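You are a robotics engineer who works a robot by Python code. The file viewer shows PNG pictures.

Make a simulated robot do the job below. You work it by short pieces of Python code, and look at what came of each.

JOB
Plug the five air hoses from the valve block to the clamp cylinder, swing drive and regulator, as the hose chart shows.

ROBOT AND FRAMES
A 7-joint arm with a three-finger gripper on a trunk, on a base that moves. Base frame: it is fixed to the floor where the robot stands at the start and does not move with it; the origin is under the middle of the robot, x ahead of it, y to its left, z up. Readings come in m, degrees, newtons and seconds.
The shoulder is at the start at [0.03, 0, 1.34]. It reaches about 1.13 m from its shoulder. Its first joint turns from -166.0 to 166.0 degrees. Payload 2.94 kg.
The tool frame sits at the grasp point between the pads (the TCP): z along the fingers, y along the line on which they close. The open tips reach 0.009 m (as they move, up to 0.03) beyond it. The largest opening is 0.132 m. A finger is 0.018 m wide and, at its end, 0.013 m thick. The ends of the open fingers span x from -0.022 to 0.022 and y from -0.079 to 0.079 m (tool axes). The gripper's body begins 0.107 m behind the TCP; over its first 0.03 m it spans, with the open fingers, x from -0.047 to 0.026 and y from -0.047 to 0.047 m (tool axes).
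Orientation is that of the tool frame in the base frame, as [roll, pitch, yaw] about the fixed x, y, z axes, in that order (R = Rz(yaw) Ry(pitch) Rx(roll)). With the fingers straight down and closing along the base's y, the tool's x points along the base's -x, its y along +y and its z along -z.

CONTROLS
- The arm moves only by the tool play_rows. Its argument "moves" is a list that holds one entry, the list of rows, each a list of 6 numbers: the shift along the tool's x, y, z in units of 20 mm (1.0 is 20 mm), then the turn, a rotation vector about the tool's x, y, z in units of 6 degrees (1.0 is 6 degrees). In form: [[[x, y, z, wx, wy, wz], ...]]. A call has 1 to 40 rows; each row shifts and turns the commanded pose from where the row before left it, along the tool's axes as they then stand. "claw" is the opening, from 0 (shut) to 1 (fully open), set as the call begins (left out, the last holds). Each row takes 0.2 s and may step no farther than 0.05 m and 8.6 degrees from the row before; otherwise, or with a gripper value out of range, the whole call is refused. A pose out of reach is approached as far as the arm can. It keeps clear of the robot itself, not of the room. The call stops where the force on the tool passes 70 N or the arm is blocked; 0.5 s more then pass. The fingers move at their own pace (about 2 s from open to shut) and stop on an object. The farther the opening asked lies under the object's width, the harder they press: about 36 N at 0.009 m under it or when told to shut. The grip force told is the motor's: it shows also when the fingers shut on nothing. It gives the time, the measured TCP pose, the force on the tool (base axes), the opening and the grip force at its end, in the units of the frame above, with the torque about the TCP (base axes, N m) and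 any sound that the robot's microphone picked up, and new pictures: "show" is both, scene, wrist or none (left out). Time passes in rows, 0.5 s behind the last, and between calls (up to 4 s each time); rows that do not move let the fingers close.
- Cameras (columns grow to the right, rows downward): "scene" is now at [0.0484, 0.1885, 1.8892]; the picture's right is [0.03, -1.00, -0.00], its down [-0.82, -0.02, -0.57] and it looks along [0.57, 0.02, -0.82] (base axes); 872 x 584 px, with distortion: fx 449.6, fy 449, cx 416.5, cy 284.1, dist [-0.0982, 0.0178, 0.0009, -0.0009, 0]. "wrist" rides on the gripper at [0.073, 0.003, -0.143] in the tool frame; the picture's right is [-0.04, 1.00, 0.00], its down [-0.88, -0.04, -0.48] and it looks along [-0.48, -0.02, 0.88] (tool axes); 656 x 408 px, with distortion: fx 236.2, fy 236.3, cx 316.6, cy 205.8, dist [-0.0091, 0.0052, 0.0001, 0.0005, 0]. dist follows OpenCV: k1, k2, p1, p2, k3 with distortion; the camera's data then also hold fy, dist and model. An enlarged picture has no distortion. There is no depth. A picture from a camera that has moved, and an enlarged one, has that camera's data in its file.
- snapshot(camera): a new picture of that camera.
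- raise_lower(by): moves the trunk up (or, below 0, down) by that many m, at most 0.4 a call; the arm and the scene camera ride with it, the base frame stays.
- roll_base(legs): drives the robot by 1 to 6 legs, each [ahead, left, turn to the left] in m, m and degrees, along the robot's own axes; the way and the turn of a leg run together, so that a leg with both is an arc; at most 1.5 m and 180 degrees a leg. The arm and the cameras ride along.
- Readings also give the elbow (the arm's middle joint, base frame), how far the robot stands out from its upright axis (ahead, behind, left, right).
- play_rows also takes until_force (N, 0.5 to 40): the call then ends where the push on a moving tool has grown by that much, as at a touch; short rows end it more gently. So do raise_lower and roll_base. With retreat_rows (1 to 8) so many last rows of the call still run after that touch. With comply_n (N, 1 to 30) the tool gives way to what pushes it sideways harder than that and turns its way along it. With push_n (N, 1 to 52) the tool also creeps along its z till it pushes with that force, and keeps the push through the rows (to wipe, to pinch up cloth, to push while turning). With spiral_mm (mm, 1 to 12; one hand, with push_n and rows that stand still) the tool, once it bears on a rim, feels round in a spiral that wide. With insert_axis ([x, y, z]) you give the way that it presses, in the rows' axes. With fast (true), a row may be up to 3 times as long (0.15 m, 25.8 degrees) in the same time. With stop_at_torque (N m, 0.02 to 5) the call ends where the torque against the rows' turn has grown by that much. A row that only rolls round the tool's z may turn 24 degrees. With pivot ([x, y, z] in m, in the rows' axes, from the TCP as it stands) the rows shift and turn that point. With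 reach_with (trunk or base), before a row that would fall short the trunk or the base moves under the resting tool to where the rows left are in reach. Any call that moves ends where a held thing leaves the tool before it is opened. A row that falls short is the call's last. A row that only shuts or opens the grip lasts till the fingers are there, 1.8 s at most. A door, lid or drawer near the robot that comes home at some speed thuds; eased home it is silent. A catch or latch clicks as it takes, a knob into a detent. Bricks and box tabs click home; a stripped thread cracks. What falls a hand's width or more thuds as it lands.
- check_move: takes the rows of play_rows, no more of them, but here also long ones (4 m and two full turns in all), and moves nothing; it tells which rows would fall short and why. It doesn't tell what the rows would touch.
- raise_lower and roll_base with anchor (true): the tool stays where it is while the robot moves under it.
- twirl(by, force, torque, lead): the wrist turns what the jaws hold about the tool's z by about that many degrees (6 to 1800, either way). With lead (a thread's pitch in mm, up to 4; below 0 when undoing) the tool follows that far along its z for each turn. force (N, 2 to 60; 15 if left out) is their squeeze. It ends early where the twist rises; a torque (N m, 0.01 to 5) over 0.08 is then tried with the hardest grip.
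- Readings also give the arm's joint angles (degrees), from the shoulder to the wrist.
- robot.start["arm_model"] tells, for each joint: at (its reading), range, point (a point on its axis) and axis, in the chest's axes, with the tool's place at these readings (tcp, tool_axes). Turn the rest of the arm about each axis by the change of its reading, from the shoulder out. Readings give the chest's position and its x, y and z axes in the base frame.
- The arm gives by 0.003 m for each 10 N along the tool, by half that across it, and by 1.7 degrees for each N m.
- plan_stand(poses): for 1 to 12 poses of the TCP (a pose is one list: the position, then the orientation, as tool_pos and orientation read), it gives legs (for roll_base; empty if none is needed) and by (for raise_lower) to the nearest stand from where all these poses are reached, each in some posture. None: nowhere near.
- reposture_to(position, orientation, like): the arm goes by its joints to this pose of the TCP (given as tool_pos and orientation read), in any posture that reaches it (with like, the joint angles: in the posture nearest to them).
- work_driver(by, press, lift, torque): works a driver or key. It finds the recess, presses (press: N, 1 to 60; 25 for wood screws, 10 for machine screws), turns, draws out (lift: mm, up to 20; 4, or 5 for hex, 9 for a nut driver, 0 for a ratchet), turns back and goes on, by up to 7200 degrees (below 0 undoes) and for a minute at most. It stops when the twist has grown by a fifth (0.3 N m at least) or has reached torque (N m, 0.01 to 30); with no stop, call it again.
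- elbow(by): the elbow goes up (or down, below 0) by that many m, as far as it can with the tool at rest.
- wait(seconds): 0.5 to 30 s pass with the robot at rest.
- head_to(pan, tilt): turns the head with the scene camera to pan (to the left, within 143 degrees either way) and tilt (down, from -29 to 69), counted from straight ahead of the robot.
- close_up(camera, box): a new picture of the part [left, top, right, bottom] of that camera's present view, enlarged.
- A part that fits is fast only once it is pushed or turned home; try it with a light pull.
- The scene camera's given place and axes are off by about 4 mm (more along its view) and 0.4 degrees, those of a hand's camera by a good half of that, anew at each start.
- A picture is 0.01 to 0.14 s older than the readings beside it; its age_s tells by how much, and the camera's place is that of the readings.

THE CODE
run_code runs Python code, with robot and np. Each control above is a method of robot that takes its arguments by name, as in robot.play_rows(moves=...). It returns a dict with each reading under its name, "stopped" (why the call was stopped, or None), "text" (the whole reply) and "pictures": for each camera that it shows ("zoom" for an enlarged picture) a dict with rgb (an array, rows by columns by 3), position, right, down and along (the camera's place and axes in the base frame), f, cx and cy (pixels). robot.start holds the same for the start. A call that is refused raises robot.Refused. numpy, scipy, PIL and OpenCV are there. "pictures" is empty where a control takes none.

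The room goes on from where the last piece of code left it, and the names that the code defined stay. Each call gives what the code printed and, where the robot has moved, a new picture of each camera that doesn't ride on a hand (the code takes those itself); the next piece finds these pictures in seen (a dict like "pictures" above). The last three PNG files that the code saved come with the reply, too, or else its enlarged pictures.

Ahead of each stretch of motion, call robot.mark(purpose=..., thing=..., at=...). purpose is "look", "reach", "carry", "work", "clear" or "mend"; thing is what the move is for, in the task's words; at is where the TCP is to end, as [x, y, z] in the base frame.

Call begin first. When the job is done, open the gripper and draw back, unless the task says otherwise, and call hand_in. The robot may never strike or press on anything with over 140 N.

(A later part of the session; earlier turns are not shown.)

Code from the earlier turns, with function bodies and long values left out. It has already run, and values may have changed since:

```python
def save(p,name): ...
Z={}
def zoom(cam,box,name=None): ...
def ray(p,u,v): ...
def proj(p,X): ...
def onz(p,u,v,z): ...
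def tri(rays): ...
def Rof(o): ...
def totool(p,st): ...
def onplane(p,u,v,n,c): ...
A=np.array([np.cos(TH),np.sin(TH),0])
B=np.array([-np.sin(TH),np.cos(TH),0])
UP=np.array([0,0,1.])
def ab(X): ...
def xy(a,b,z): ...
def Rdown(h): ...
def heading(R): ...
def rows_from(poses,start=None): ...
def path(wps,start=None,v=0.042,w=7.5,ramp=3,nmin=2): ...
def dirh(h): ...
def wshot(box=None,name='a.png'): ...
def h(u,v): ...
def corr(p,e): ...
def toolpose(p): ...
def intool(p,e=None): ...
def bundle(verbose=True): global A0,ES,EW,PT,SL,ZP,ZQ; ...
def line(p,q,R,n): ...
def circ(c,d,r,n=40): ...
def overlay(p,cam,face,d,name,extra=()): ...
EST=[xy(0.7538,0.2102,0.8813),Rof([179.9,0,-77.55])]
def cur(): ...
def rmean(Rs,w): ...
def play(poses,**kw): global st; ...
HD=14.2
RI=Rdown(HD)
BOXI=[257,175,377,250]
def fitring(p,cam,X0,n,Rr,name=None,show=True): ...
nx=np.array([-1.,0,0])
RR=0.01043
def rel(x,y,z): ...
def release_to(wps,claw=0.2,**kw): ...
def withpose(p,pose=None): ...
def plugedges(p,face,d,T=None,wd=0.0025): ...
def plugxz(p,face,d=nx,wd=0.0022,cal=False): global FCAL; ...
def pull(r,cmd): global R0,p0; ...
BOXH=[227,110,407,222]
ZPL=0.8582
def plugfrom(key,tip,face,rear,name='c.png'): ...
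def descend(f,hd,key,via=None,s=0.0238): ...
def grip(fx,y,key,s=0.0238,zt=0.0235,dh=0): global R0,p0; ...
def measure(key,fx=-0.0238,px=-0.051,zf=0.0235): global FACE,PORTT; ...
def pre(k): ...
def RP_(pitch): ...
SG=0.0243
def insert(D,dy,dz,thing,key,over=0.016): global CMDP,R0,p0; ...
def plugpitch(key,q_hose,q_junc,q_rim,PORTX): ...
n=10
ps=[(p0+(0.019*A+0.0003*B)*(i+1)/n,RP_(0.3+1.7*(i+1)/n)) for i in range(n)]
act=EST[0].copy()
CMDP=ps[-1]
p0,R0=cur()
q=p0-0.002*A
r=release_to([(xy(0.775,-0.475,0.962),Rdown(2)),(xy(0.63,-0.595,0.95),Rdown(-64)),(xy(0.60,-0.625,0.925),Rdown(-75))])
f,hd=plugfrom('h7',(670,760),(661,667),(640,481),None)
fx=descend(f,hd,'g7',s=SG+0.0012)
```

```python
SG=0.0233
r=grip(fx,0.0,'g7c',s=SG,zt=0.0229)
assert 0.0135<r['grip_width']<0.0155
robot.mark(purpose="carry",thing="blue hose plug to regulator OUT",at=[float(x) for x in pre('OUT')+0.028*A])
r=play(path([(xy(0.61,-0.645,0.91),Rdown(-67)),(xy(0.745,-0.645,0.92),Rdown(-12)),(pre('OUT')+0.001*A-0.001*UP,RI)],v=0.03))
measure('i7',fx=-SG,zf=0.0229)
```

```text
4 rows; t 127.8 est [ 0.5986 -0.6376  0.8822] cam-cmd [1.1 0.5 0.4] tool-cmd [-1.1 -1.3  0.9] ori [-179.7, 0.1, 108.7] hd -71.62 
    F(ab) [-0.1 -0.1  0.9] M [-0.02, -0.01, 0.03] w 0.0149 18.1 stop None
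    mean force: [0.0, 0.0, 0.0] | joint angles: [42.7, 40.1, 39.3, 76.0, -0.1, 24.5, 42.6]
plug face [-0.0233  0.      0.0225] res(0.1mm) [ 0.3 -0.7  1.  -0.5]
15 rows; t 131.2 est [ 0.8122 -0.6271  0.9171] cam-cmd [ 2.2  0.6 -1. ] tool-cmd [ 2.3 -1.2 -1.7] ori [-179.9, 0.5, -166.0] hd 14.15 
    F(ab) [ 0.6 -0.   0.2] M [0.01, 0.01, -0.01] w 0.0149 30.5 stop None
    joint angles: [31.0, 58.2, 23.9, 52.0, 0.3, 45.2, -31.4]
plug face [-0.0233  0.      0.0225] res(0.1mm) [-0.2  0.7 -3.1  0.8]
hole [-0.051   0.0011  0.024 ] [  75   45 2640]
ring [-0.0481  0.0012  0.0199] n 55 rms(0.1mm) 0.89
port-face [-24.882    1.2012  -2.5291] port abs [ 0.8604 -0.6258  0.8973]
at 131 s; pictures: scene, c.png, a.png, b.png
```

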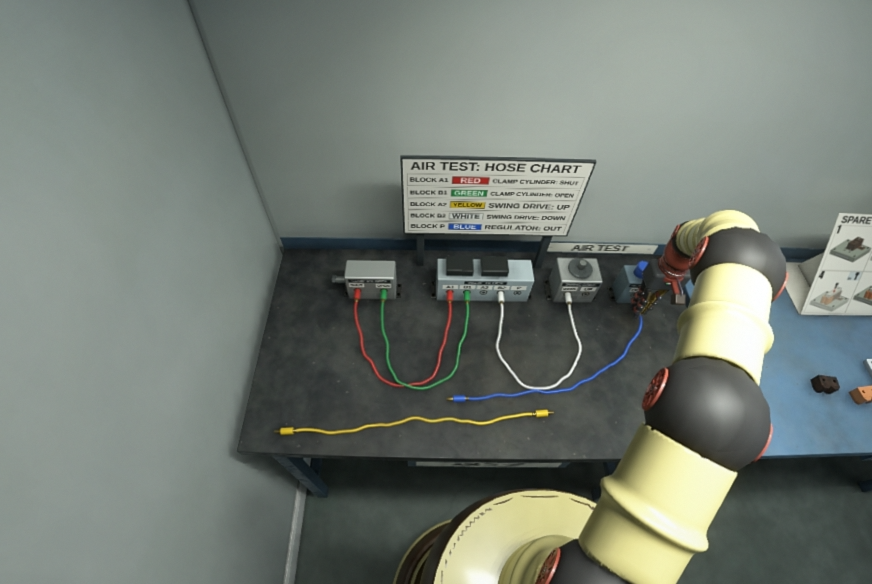

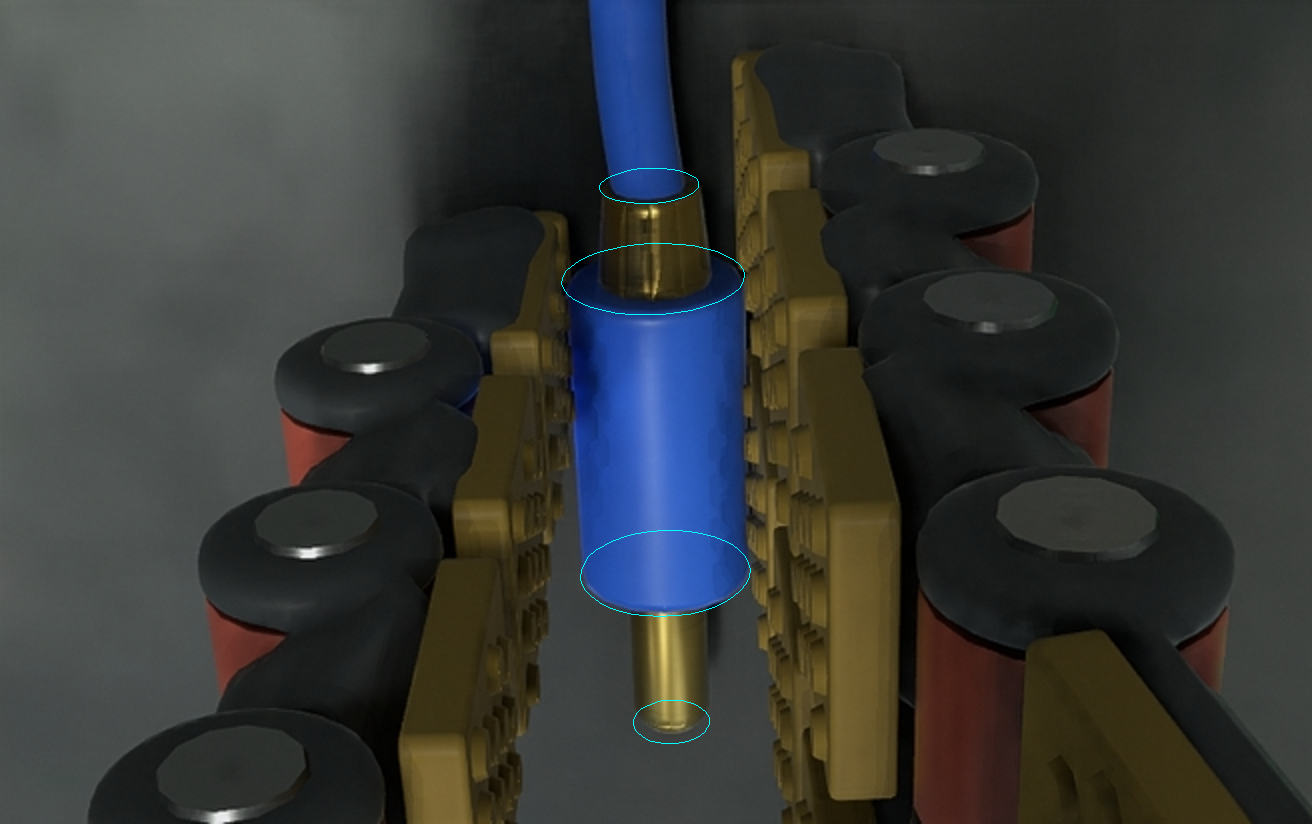

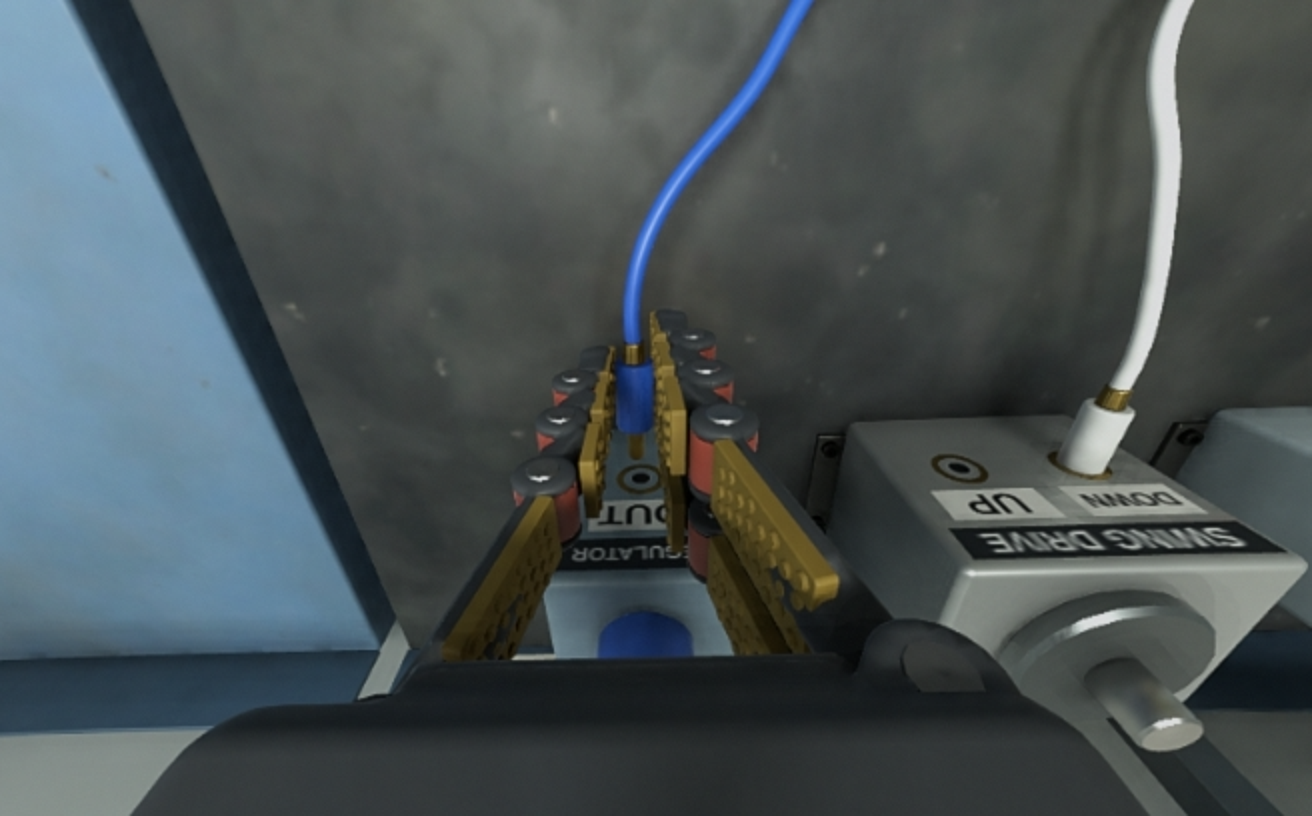

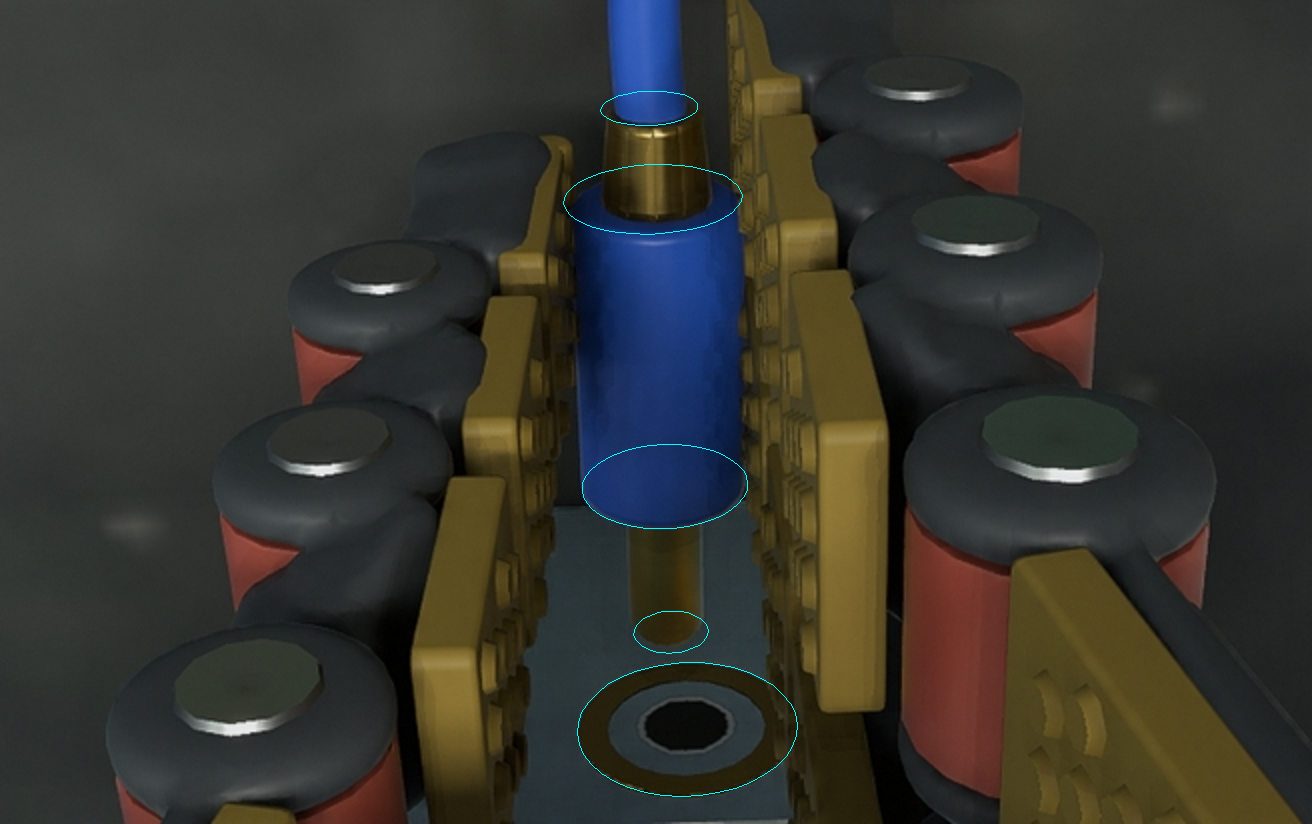

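```python
def insert(D,dy,dz,thing,key,over=0.016,lift=0.0038):
    global p0,R0,CMDP
    p0,R0=cur(); ps0=p0.copy()
    def at(x,up=0): return ps0+x*dirh(HD)+dy*dirh(HD+90)+(up-dz)*UP
    robot.mark(purpose="work",thing=thing,at=[float(x) for x in at(D)])
    gap=D-0.016
    ps=[(ps0+0.7*(at(gap*0.5)-ps0),RI),(at(gap*0.75),RI)]+line(at(gap*0.75),at(D-0.005),RI,6)
    n=11
    ps+=[(at(D-0.005+(over+0.005)*(i+1)/n,lift*(i+1)/n),RP_(1.8*(i+1)/n)) for i in range(n)]
    r=play(ps,until_force=40); act=EST[0].copy(); CMDP=ps[-1]
    print('went',round((act-ps0)@A,4),'of',round(D,4))
    Z[key]=wshot(BOXI,'a.png')
    if 'snap' in r['text'] and r['stopped'] is None:
        EST[0],EST[1]=CMDP[0].copy(),CMDP[1].copy()
        q=at((act-ps0)@dirh(HD)-0.005,-0.0008)
        r=play(path([(q,RI)],v=0.006,ramp=1)); EST[0]=q; EST[1]=RI.copy()
        Z[key+'p']=wshot(BOXI,'b.png')
    else: print('NO SNAP or stopped')
    return r
pz=wshot([440,210,520,260],None); Tz=intool(pz); X0=onplane(intool(Z['i7f']),*h(959,468),[1,0,0],-0.049); print(X0); XU=fitring(pz,Tz,X0,nx,RR)
EST[0]=xy(0.8130,-0.6272,0.9166); EST[1]=RP_(0.2)
r=insert(0.0255,0.0015,-0.0018,"blue hose plug into regulator OUT, then a light pull",'j7')
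```

```text
[-0.049   0.1359  0.0222]
ring [-0.0477  0.1343  0.0201] n 72 rms(0.1mm) 1.06
19 rows; t 135.3 est [ 0.8389 -0.6255  0.9186] cam-cmd [-15.1   1.   -3.3] tool-cmd [-16.2  -1.   -4. ] ori [179.9, -0.5, -166.0] hd 14.07 
    F(ab) [-29.   -4.1   1.3] M [-0.28, 0.72, -0.02] w 0.0149 29.9 stop None
    joint angles: [29.5, 64.0, 19.9, 45.8, -0.5, 50.6, -29.4] | heard: snap
went 0.0259 of 0.0255
5 rows; t 136.5 est [ 0.8351 -0.6257  0.9176] cam-cmd [ 4.4  0.2 -0.1] tool-cmd [ 4.1 -0.9  0.4] ori [-179.7, 0.4, -165.8] hd 14.19 
    F(ab) [12.3 -2.6 -3.4] M [-0.03, -0.28, -0.04] w 0.0149 31.0 stop None
    joint angles: [30.0, 61.1, 21.7, 48.6, 0.1, 47.7, -30.3]
at 136 s; pictures: scene, a.png, b.png
```

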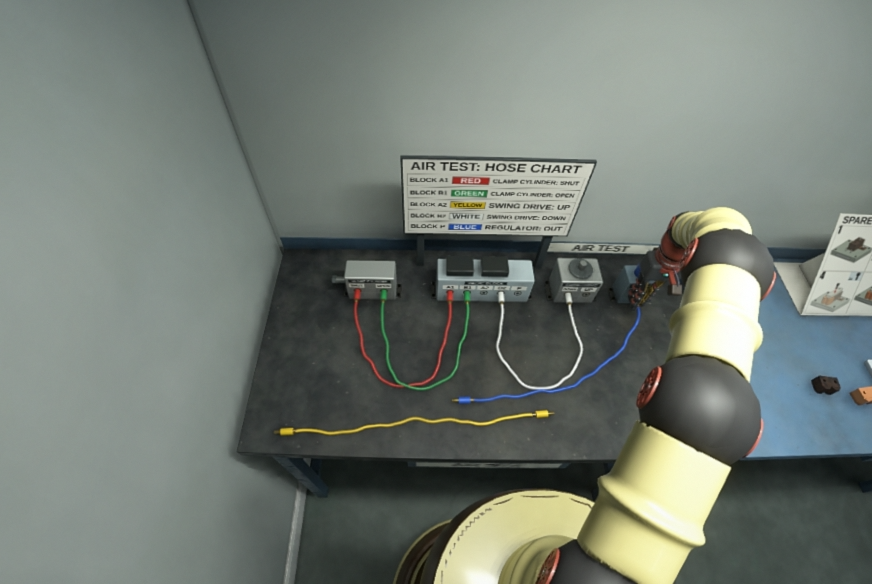

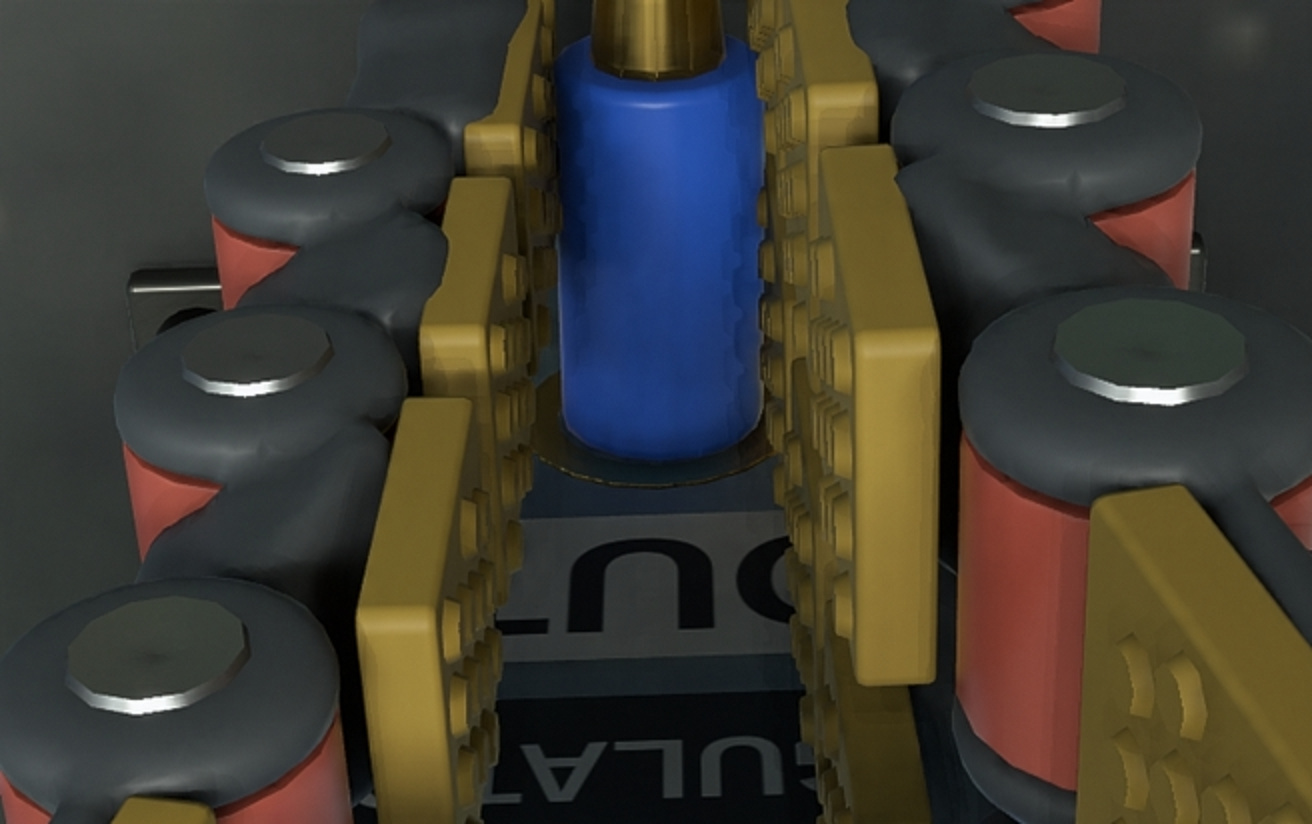

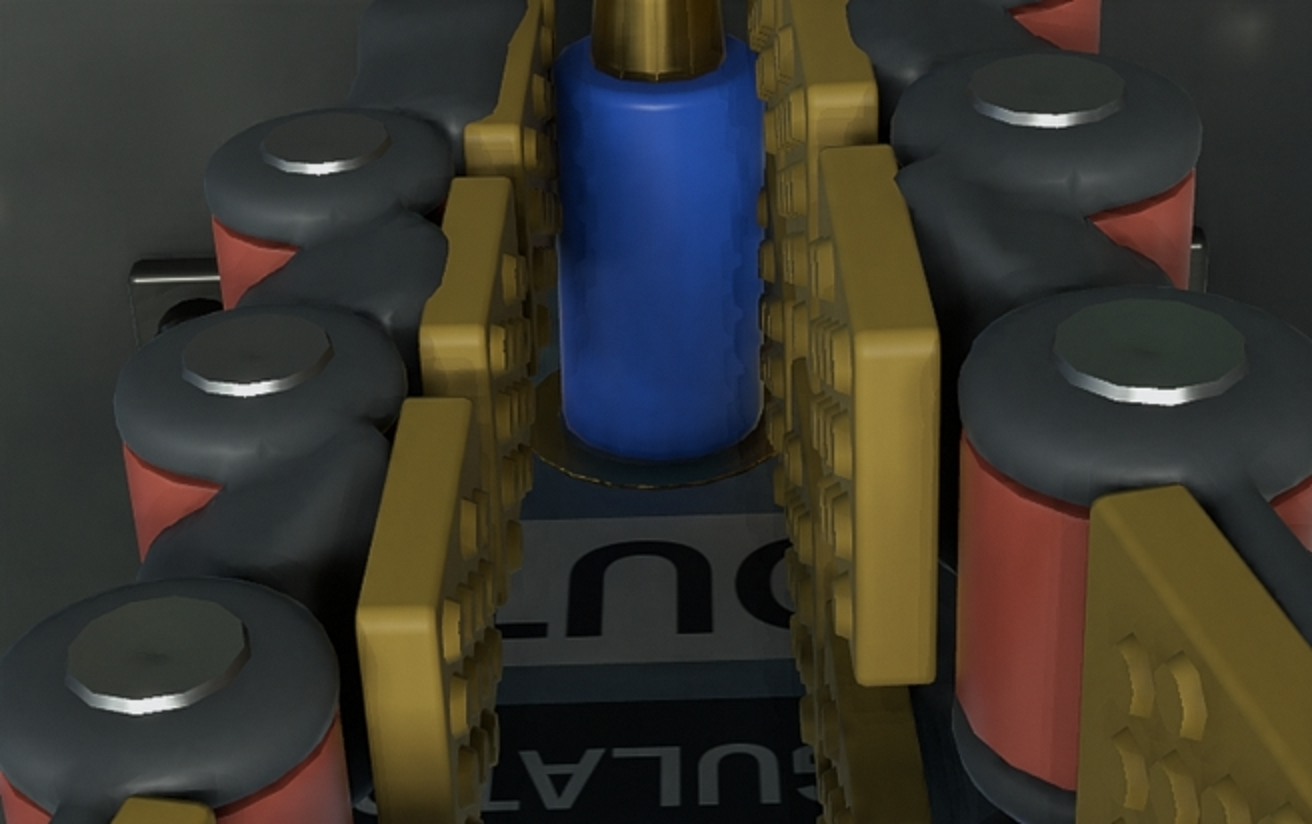

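```python
Z['sx']=zoom('scene',[430,375,520,435],'a.png')
```

```text
at 136 s; pictures: a.png
```

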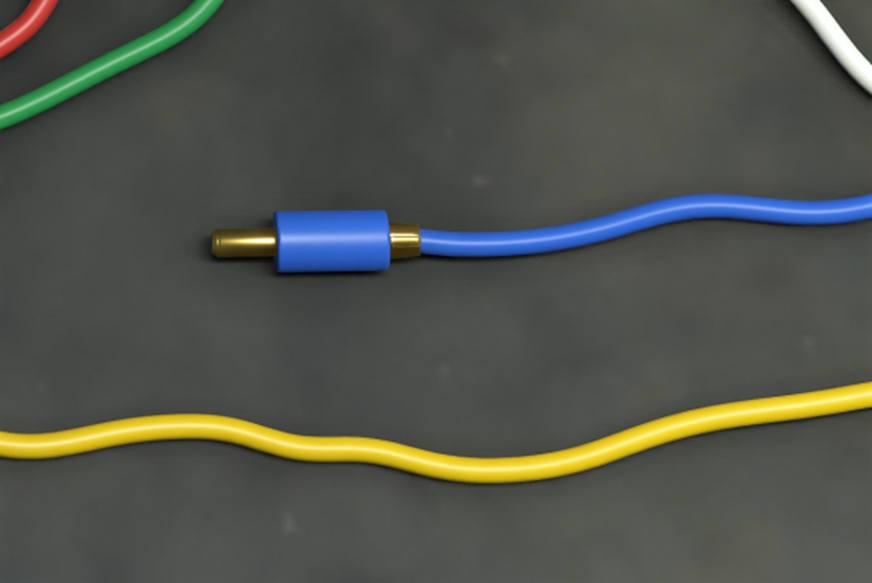

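```python
def sceneplug(key,pts):
    c0=corr(Z[key],ES); P=[onz(c0,*q,ZPL) for q in pts]; d=P[0]-P[2]; hd=np.degrees(np.arctan2(d[1],d[0])); print(ab(P[1]),hd); return P[1],hd
f,hd=sceneplug('sx',[(212,244),(276,242),(388,240)])
g=f-0.032*dirh(hd); g[2]=0.922
robot.mark(purpose="clear",thing="blue plug in OUT",at=[float(x) for x in xy(0.82,-0.626,0.955)])
robot.mark(purpose="reach",thing="blue hose, left plug",at=[float(g[0]),float(g[1]),0.882])
r=release_to([(xy(0.785,-0.57,0.965),Rdown(24)),(g+UP*0.03+0.02*A-0.05*B,Rdown(hd-8)),(g,Rdown(hd))])
Z['h8f']=wshot(None,'a.png'); Z['h8']=wshot(BOXH,'b.png')
```

```text
[ 0.579  -0.1434  0.8582] 106.83429864897634
17 rows; t 142.7 est [ 0.5803 -0.176   0.9223] cam-cmd [ 0.1 -0.9  1.2] tool-cmd [-1.8 -3.3  0.5] ori [179.9, -0.1, -73.1] hd 106.85 
    F(ab) [-0.8  1.  -0.4] M [0.01, -0.04, -0.04] w 0.0265 0.1 stop None
    joint angles: [-8.7, 19.3, 49.8, 100.6, -0.2, 10.3, -84.2]
at 143 s; pictures: scene, a.png, b.png
```

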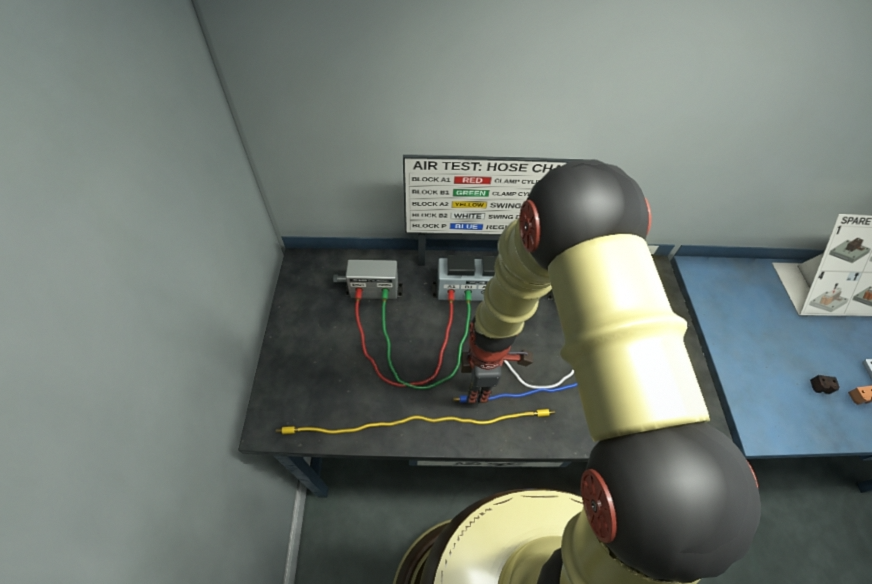

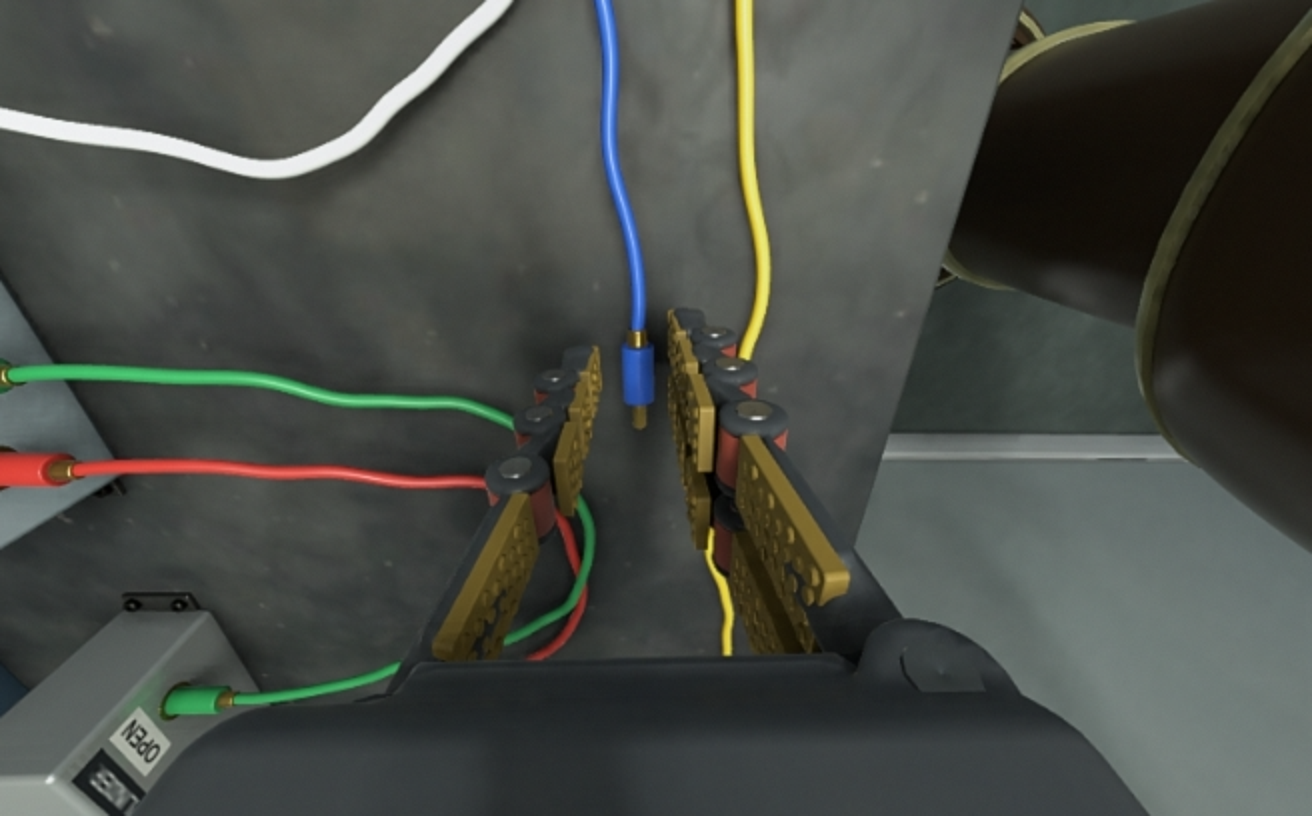

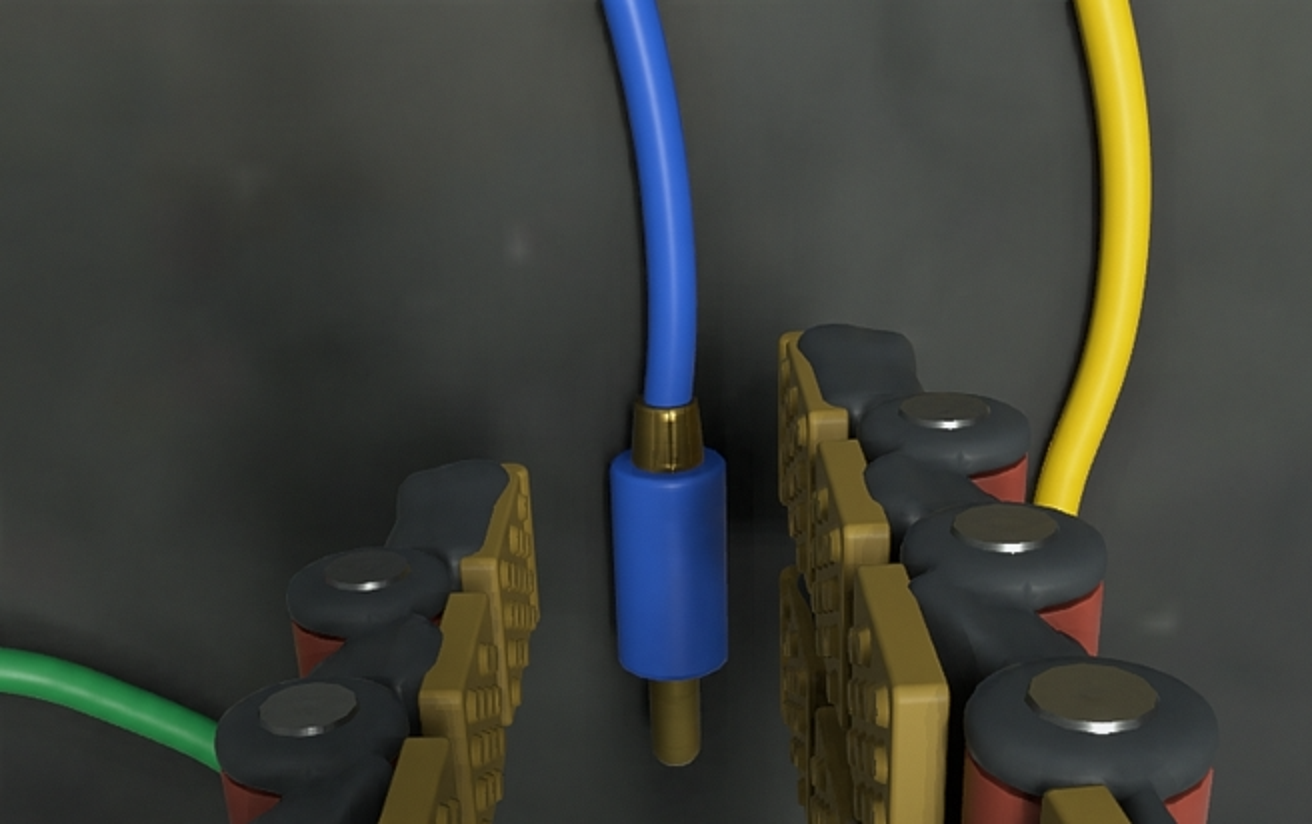

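```python
f,hd=plugfrom('h8',(676,753),(673,657),(668,466),None)
fx=descend(f,hd,'g8',s=SG+0.001)
```

```text
face [ 0.5777 -0.1429  0.8582] hd 106.4 len 0.0424
5 rows; t 144.1 est [ 0.5778 -0.1669  0.8812] cam-cmd [-2.3  2.4 -0.7] tool-cmd [-3.5  0.  -1. ] ori [179.8, -0.2, -73.5] hd 106.4 
    F(ab) [-0.4 -0.  -0.7] M [-0.03, -0.03, 0.01] w 0.0265 0.0 stop None
    joint angles: [-10.3, 24.6, 51.7, 96.8, -0.6, 6.9, -81.6]
plug face [-0.0211  0.      0.0214] res(0.1mm) [-0.   0.3 -4.1  0.9]
at 144 s; pictures: scene, b.png
```

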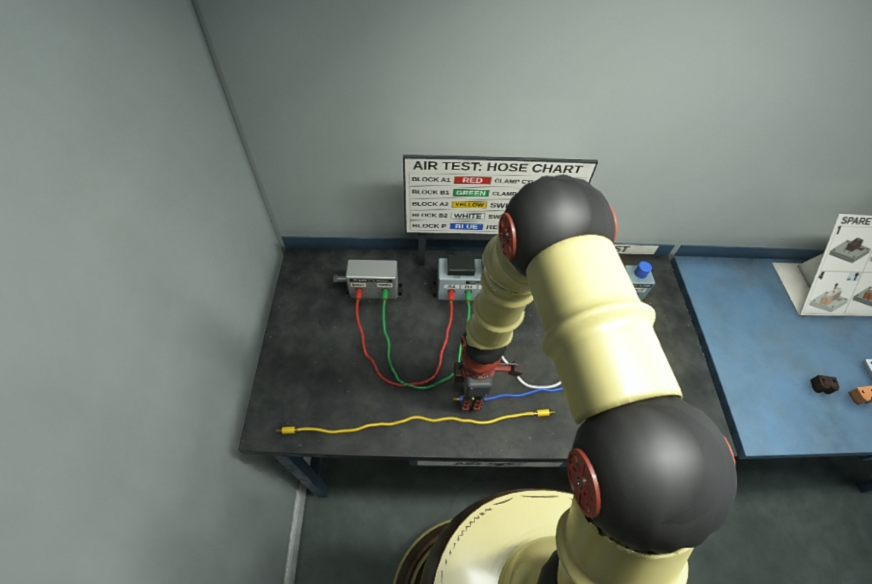

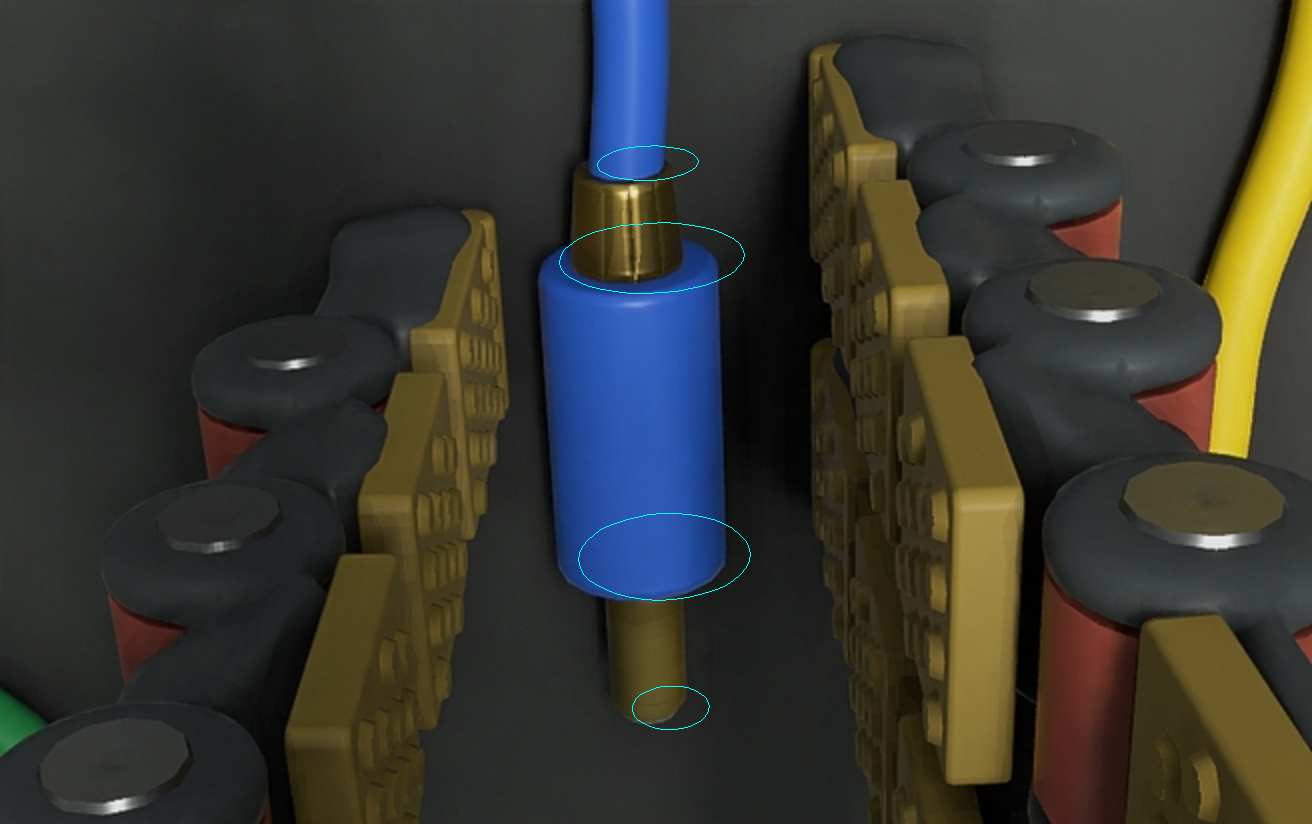

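```python
fx=np.array([-0.0216,0,0.022])
r=grip(fx,-0.002,'g8c',s=SG,zt=0.0227)
assert 0.0135<r['grip_width']<0.0155
robot.mark(purpose="carry",thing="blue hose plug to valve block P",at=[float(x) for x in pre('P')+0.028*A])
r=play(path([(xy(0.588,-0.178,0.93),Rdown(100)),(xy(0.68,-0.265,0.965),Rdown(58)),(xy(0.775,-0.306,0.94),Rdown(20)),(pre('P'),RI)],v=0.03))
measure('i8',fx=-SG,zf=0.0227)
```

```text
4 rows; t 145.0 est [ 0.5794 -0.1682  0.8822] cam-cmd [-0.9  2.3  0.5] tool-cmd [-2.  -0.2  1.1] ori [179.8, -0.2, -73.5] hd 106.4 
    F(ab) [ 0.2 -0.3 -0.3] M [-0.02, -0.03, -0.01] w 0.0149 18.1 stop None
    mean force: [0.13, -0.25, 0.0] | joint angles: [-10.1, 24.5, 51.4, 96.7, -0.9, 7.4, -81.5]
plug face [-0.0227  0.      0.0234] res(0.1mm) [ 0.5 -0.7  0.1  0.1]
17 rows; t 149.1 est [ 0.81   -0.3066  0.9189] cam-cmd [-0.9  0.5  0.9] tool-cmd [-2.6 -1.1  1.8] ori [180.0, 0.2, -165.7] hd 14.23 
    F(ab) [-0.1  0.1 -0.5] M [0.02, -0.02, 0.0] w 0.0149 31.1 stop None
    joint angles: [5.9, 42.3, 34.2, 70.8, 0.3, 32.2, -6.6]
plug face [-0.0226  0.      0.0231] res(0.1mm) [-0.1  0.4 -1.4  0.7]
hole [-0.051  -0.0001  0.0226] [  74   44 2597]
ring [-0.0522 -0.0001  0.0239] n 61 rms(0.1mm) 0.64
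port-face [-29.6058  -0.0893   0.8438] port abs [ 0.8622 -0.3065  0.8951]
at 149 s; pictures: scene, c.png, a.png, b.png
```

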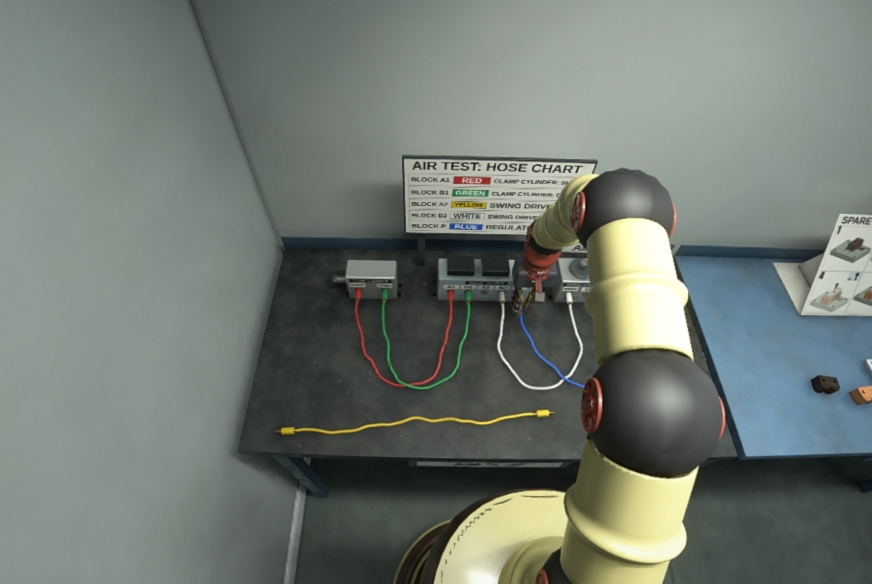

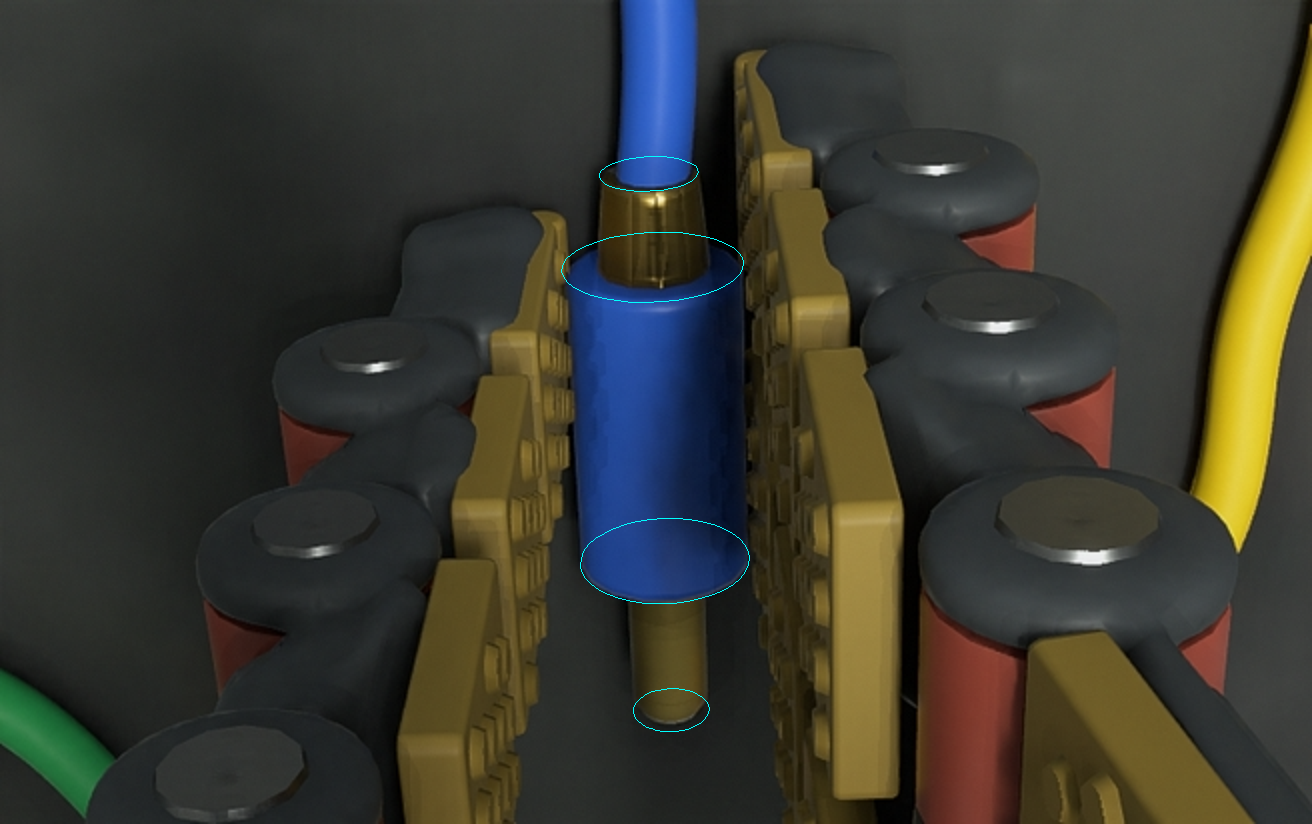

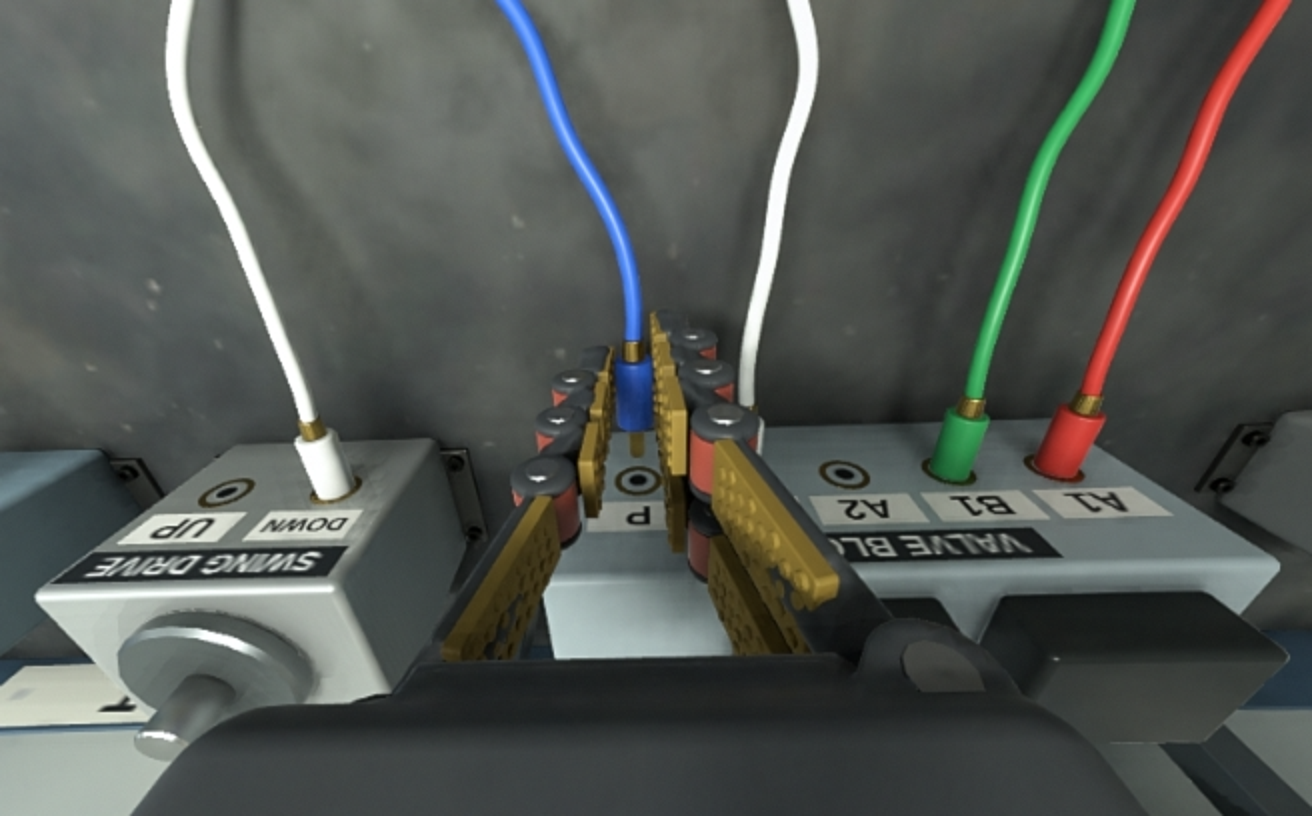

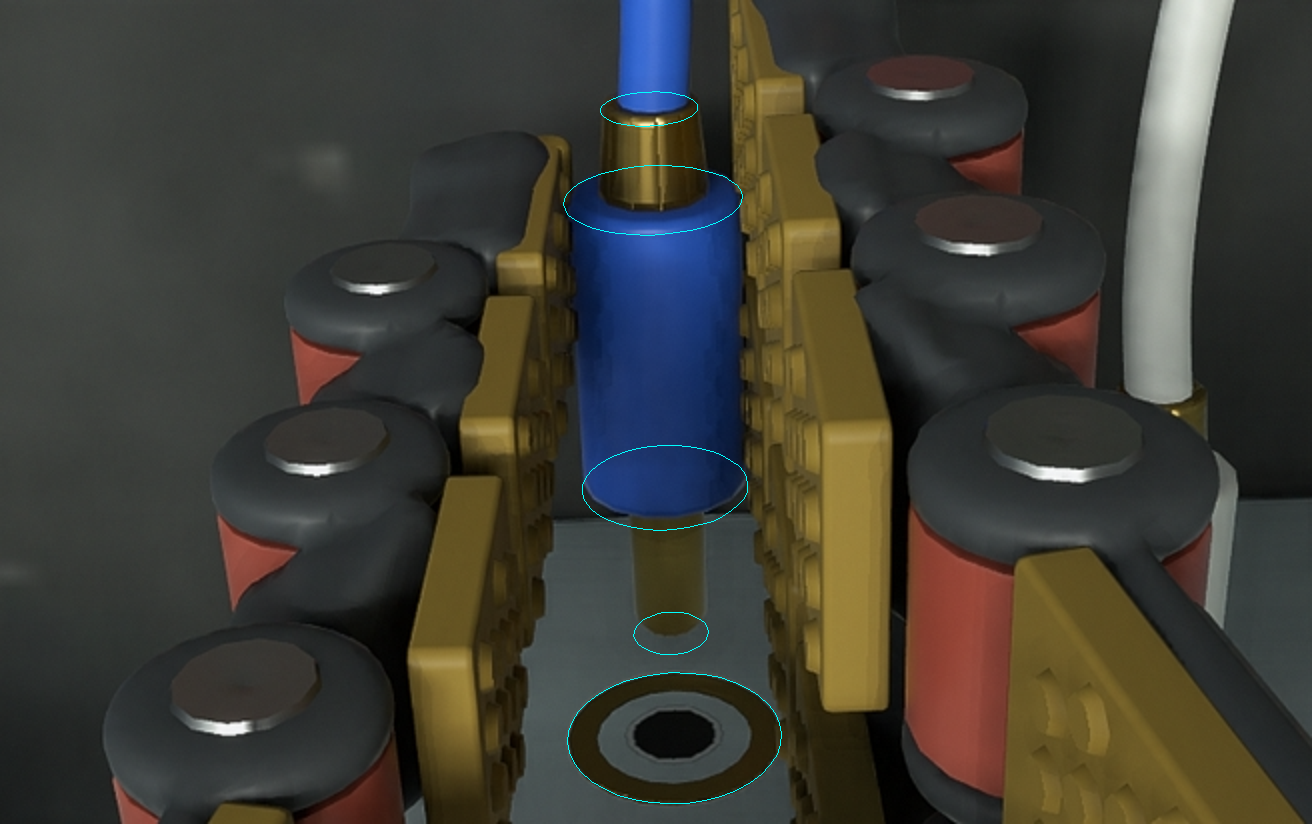

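```python
import inspect
def insert(D,dy,dz,thing,key,over=0.016,lift=0.0038,pit=2.1):
    global p0,R0,CMDP
    p0,R0=cur(); ps0=p0.copy()
    def at(x,up=0): return ps0+x*dirh(HD)+dy*dirh(HD+90)+(up-dz)*UP
    robot.mark(purpose="work",thing=thing,at=[float(x) for x in at(D)])
    gap=D-0.016
    ps=[(ps0+0.7*(at(gap*0.5)-ps0),RI),(at(gap*0.75),RI)]+line(at(gap*0.75),at(D-0.005),RI,6)
    n=11
    ps+=[(at(D-0.005+(over+0.005)*(i+1)/n,lift*(i+1)/n),RP_(pit*(i+1)/n)) for i in range(n)]
    r=play(ps,until_force=40); act=EST[0].copy(); CMDP=ps[-1]
    print('went',round((act-ps0)@A,4),'of',round(D,4))
    Z[key]=wshot(BOXI,'a.png')
    if 'snap' in r['text'] and r['stopped'] is None:
        EST[0],EST[1]=CMDP[0].copy(),CMDP[1].copy()
        q=at((act-ps0)@dirh(HD)-0.0043,-0.0008)
        r=play(path([(q,RI)],v=0.006,ramp=1)); EST[0]=q; EST[1]=RI.copy()
        Z[key+'p']=wshot(BOXI,'b.png')
    else: print('NO SNAP or stopped')
    return r
r=insert(0.0294,0.0001,0.0004,"blue hose plug into valve block P, then a light pull",'j8')
```

```text
19 rows; t 153.1 est [ 0.8391 -0.3071  0.9197] cam-cmd [-14.9  -0.   -2.4] tool-cmd [-17.5  -1.4  -2.9] ori [179.7, -0.2, -165.6] hd 14.31 
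    F(ab) [-29.4   0.8   7.3] M [-0.09, 0.58, 0.12] w 0.0149 31.0 stop None
    joint angles: [5.7, 47.7, 30.9, 64.6, 0.4, 37.0, -6.5] | heard: snap
went 0.0292 of 0.0294
5 rows; t 154.3 est [ 0.8358 -0.3068  0.9181] cam-cmd [ 4.1 -1.1  1.6] tool-cmd [ 2.6 -1.2  1.3] ori [180.0, 0.5, -165.6] hd 14.26 
    F(ab) [ 5.6 -0.   3.7] M [0.06, -0.24, 0.04] w 0.0149 31.3 stop None
    joint angles: [5.6, 45.9, 31.9, 66.4, 0.2, 34.9, -6.4]
at 154 s; pictures: scene, a.png, b.png
```

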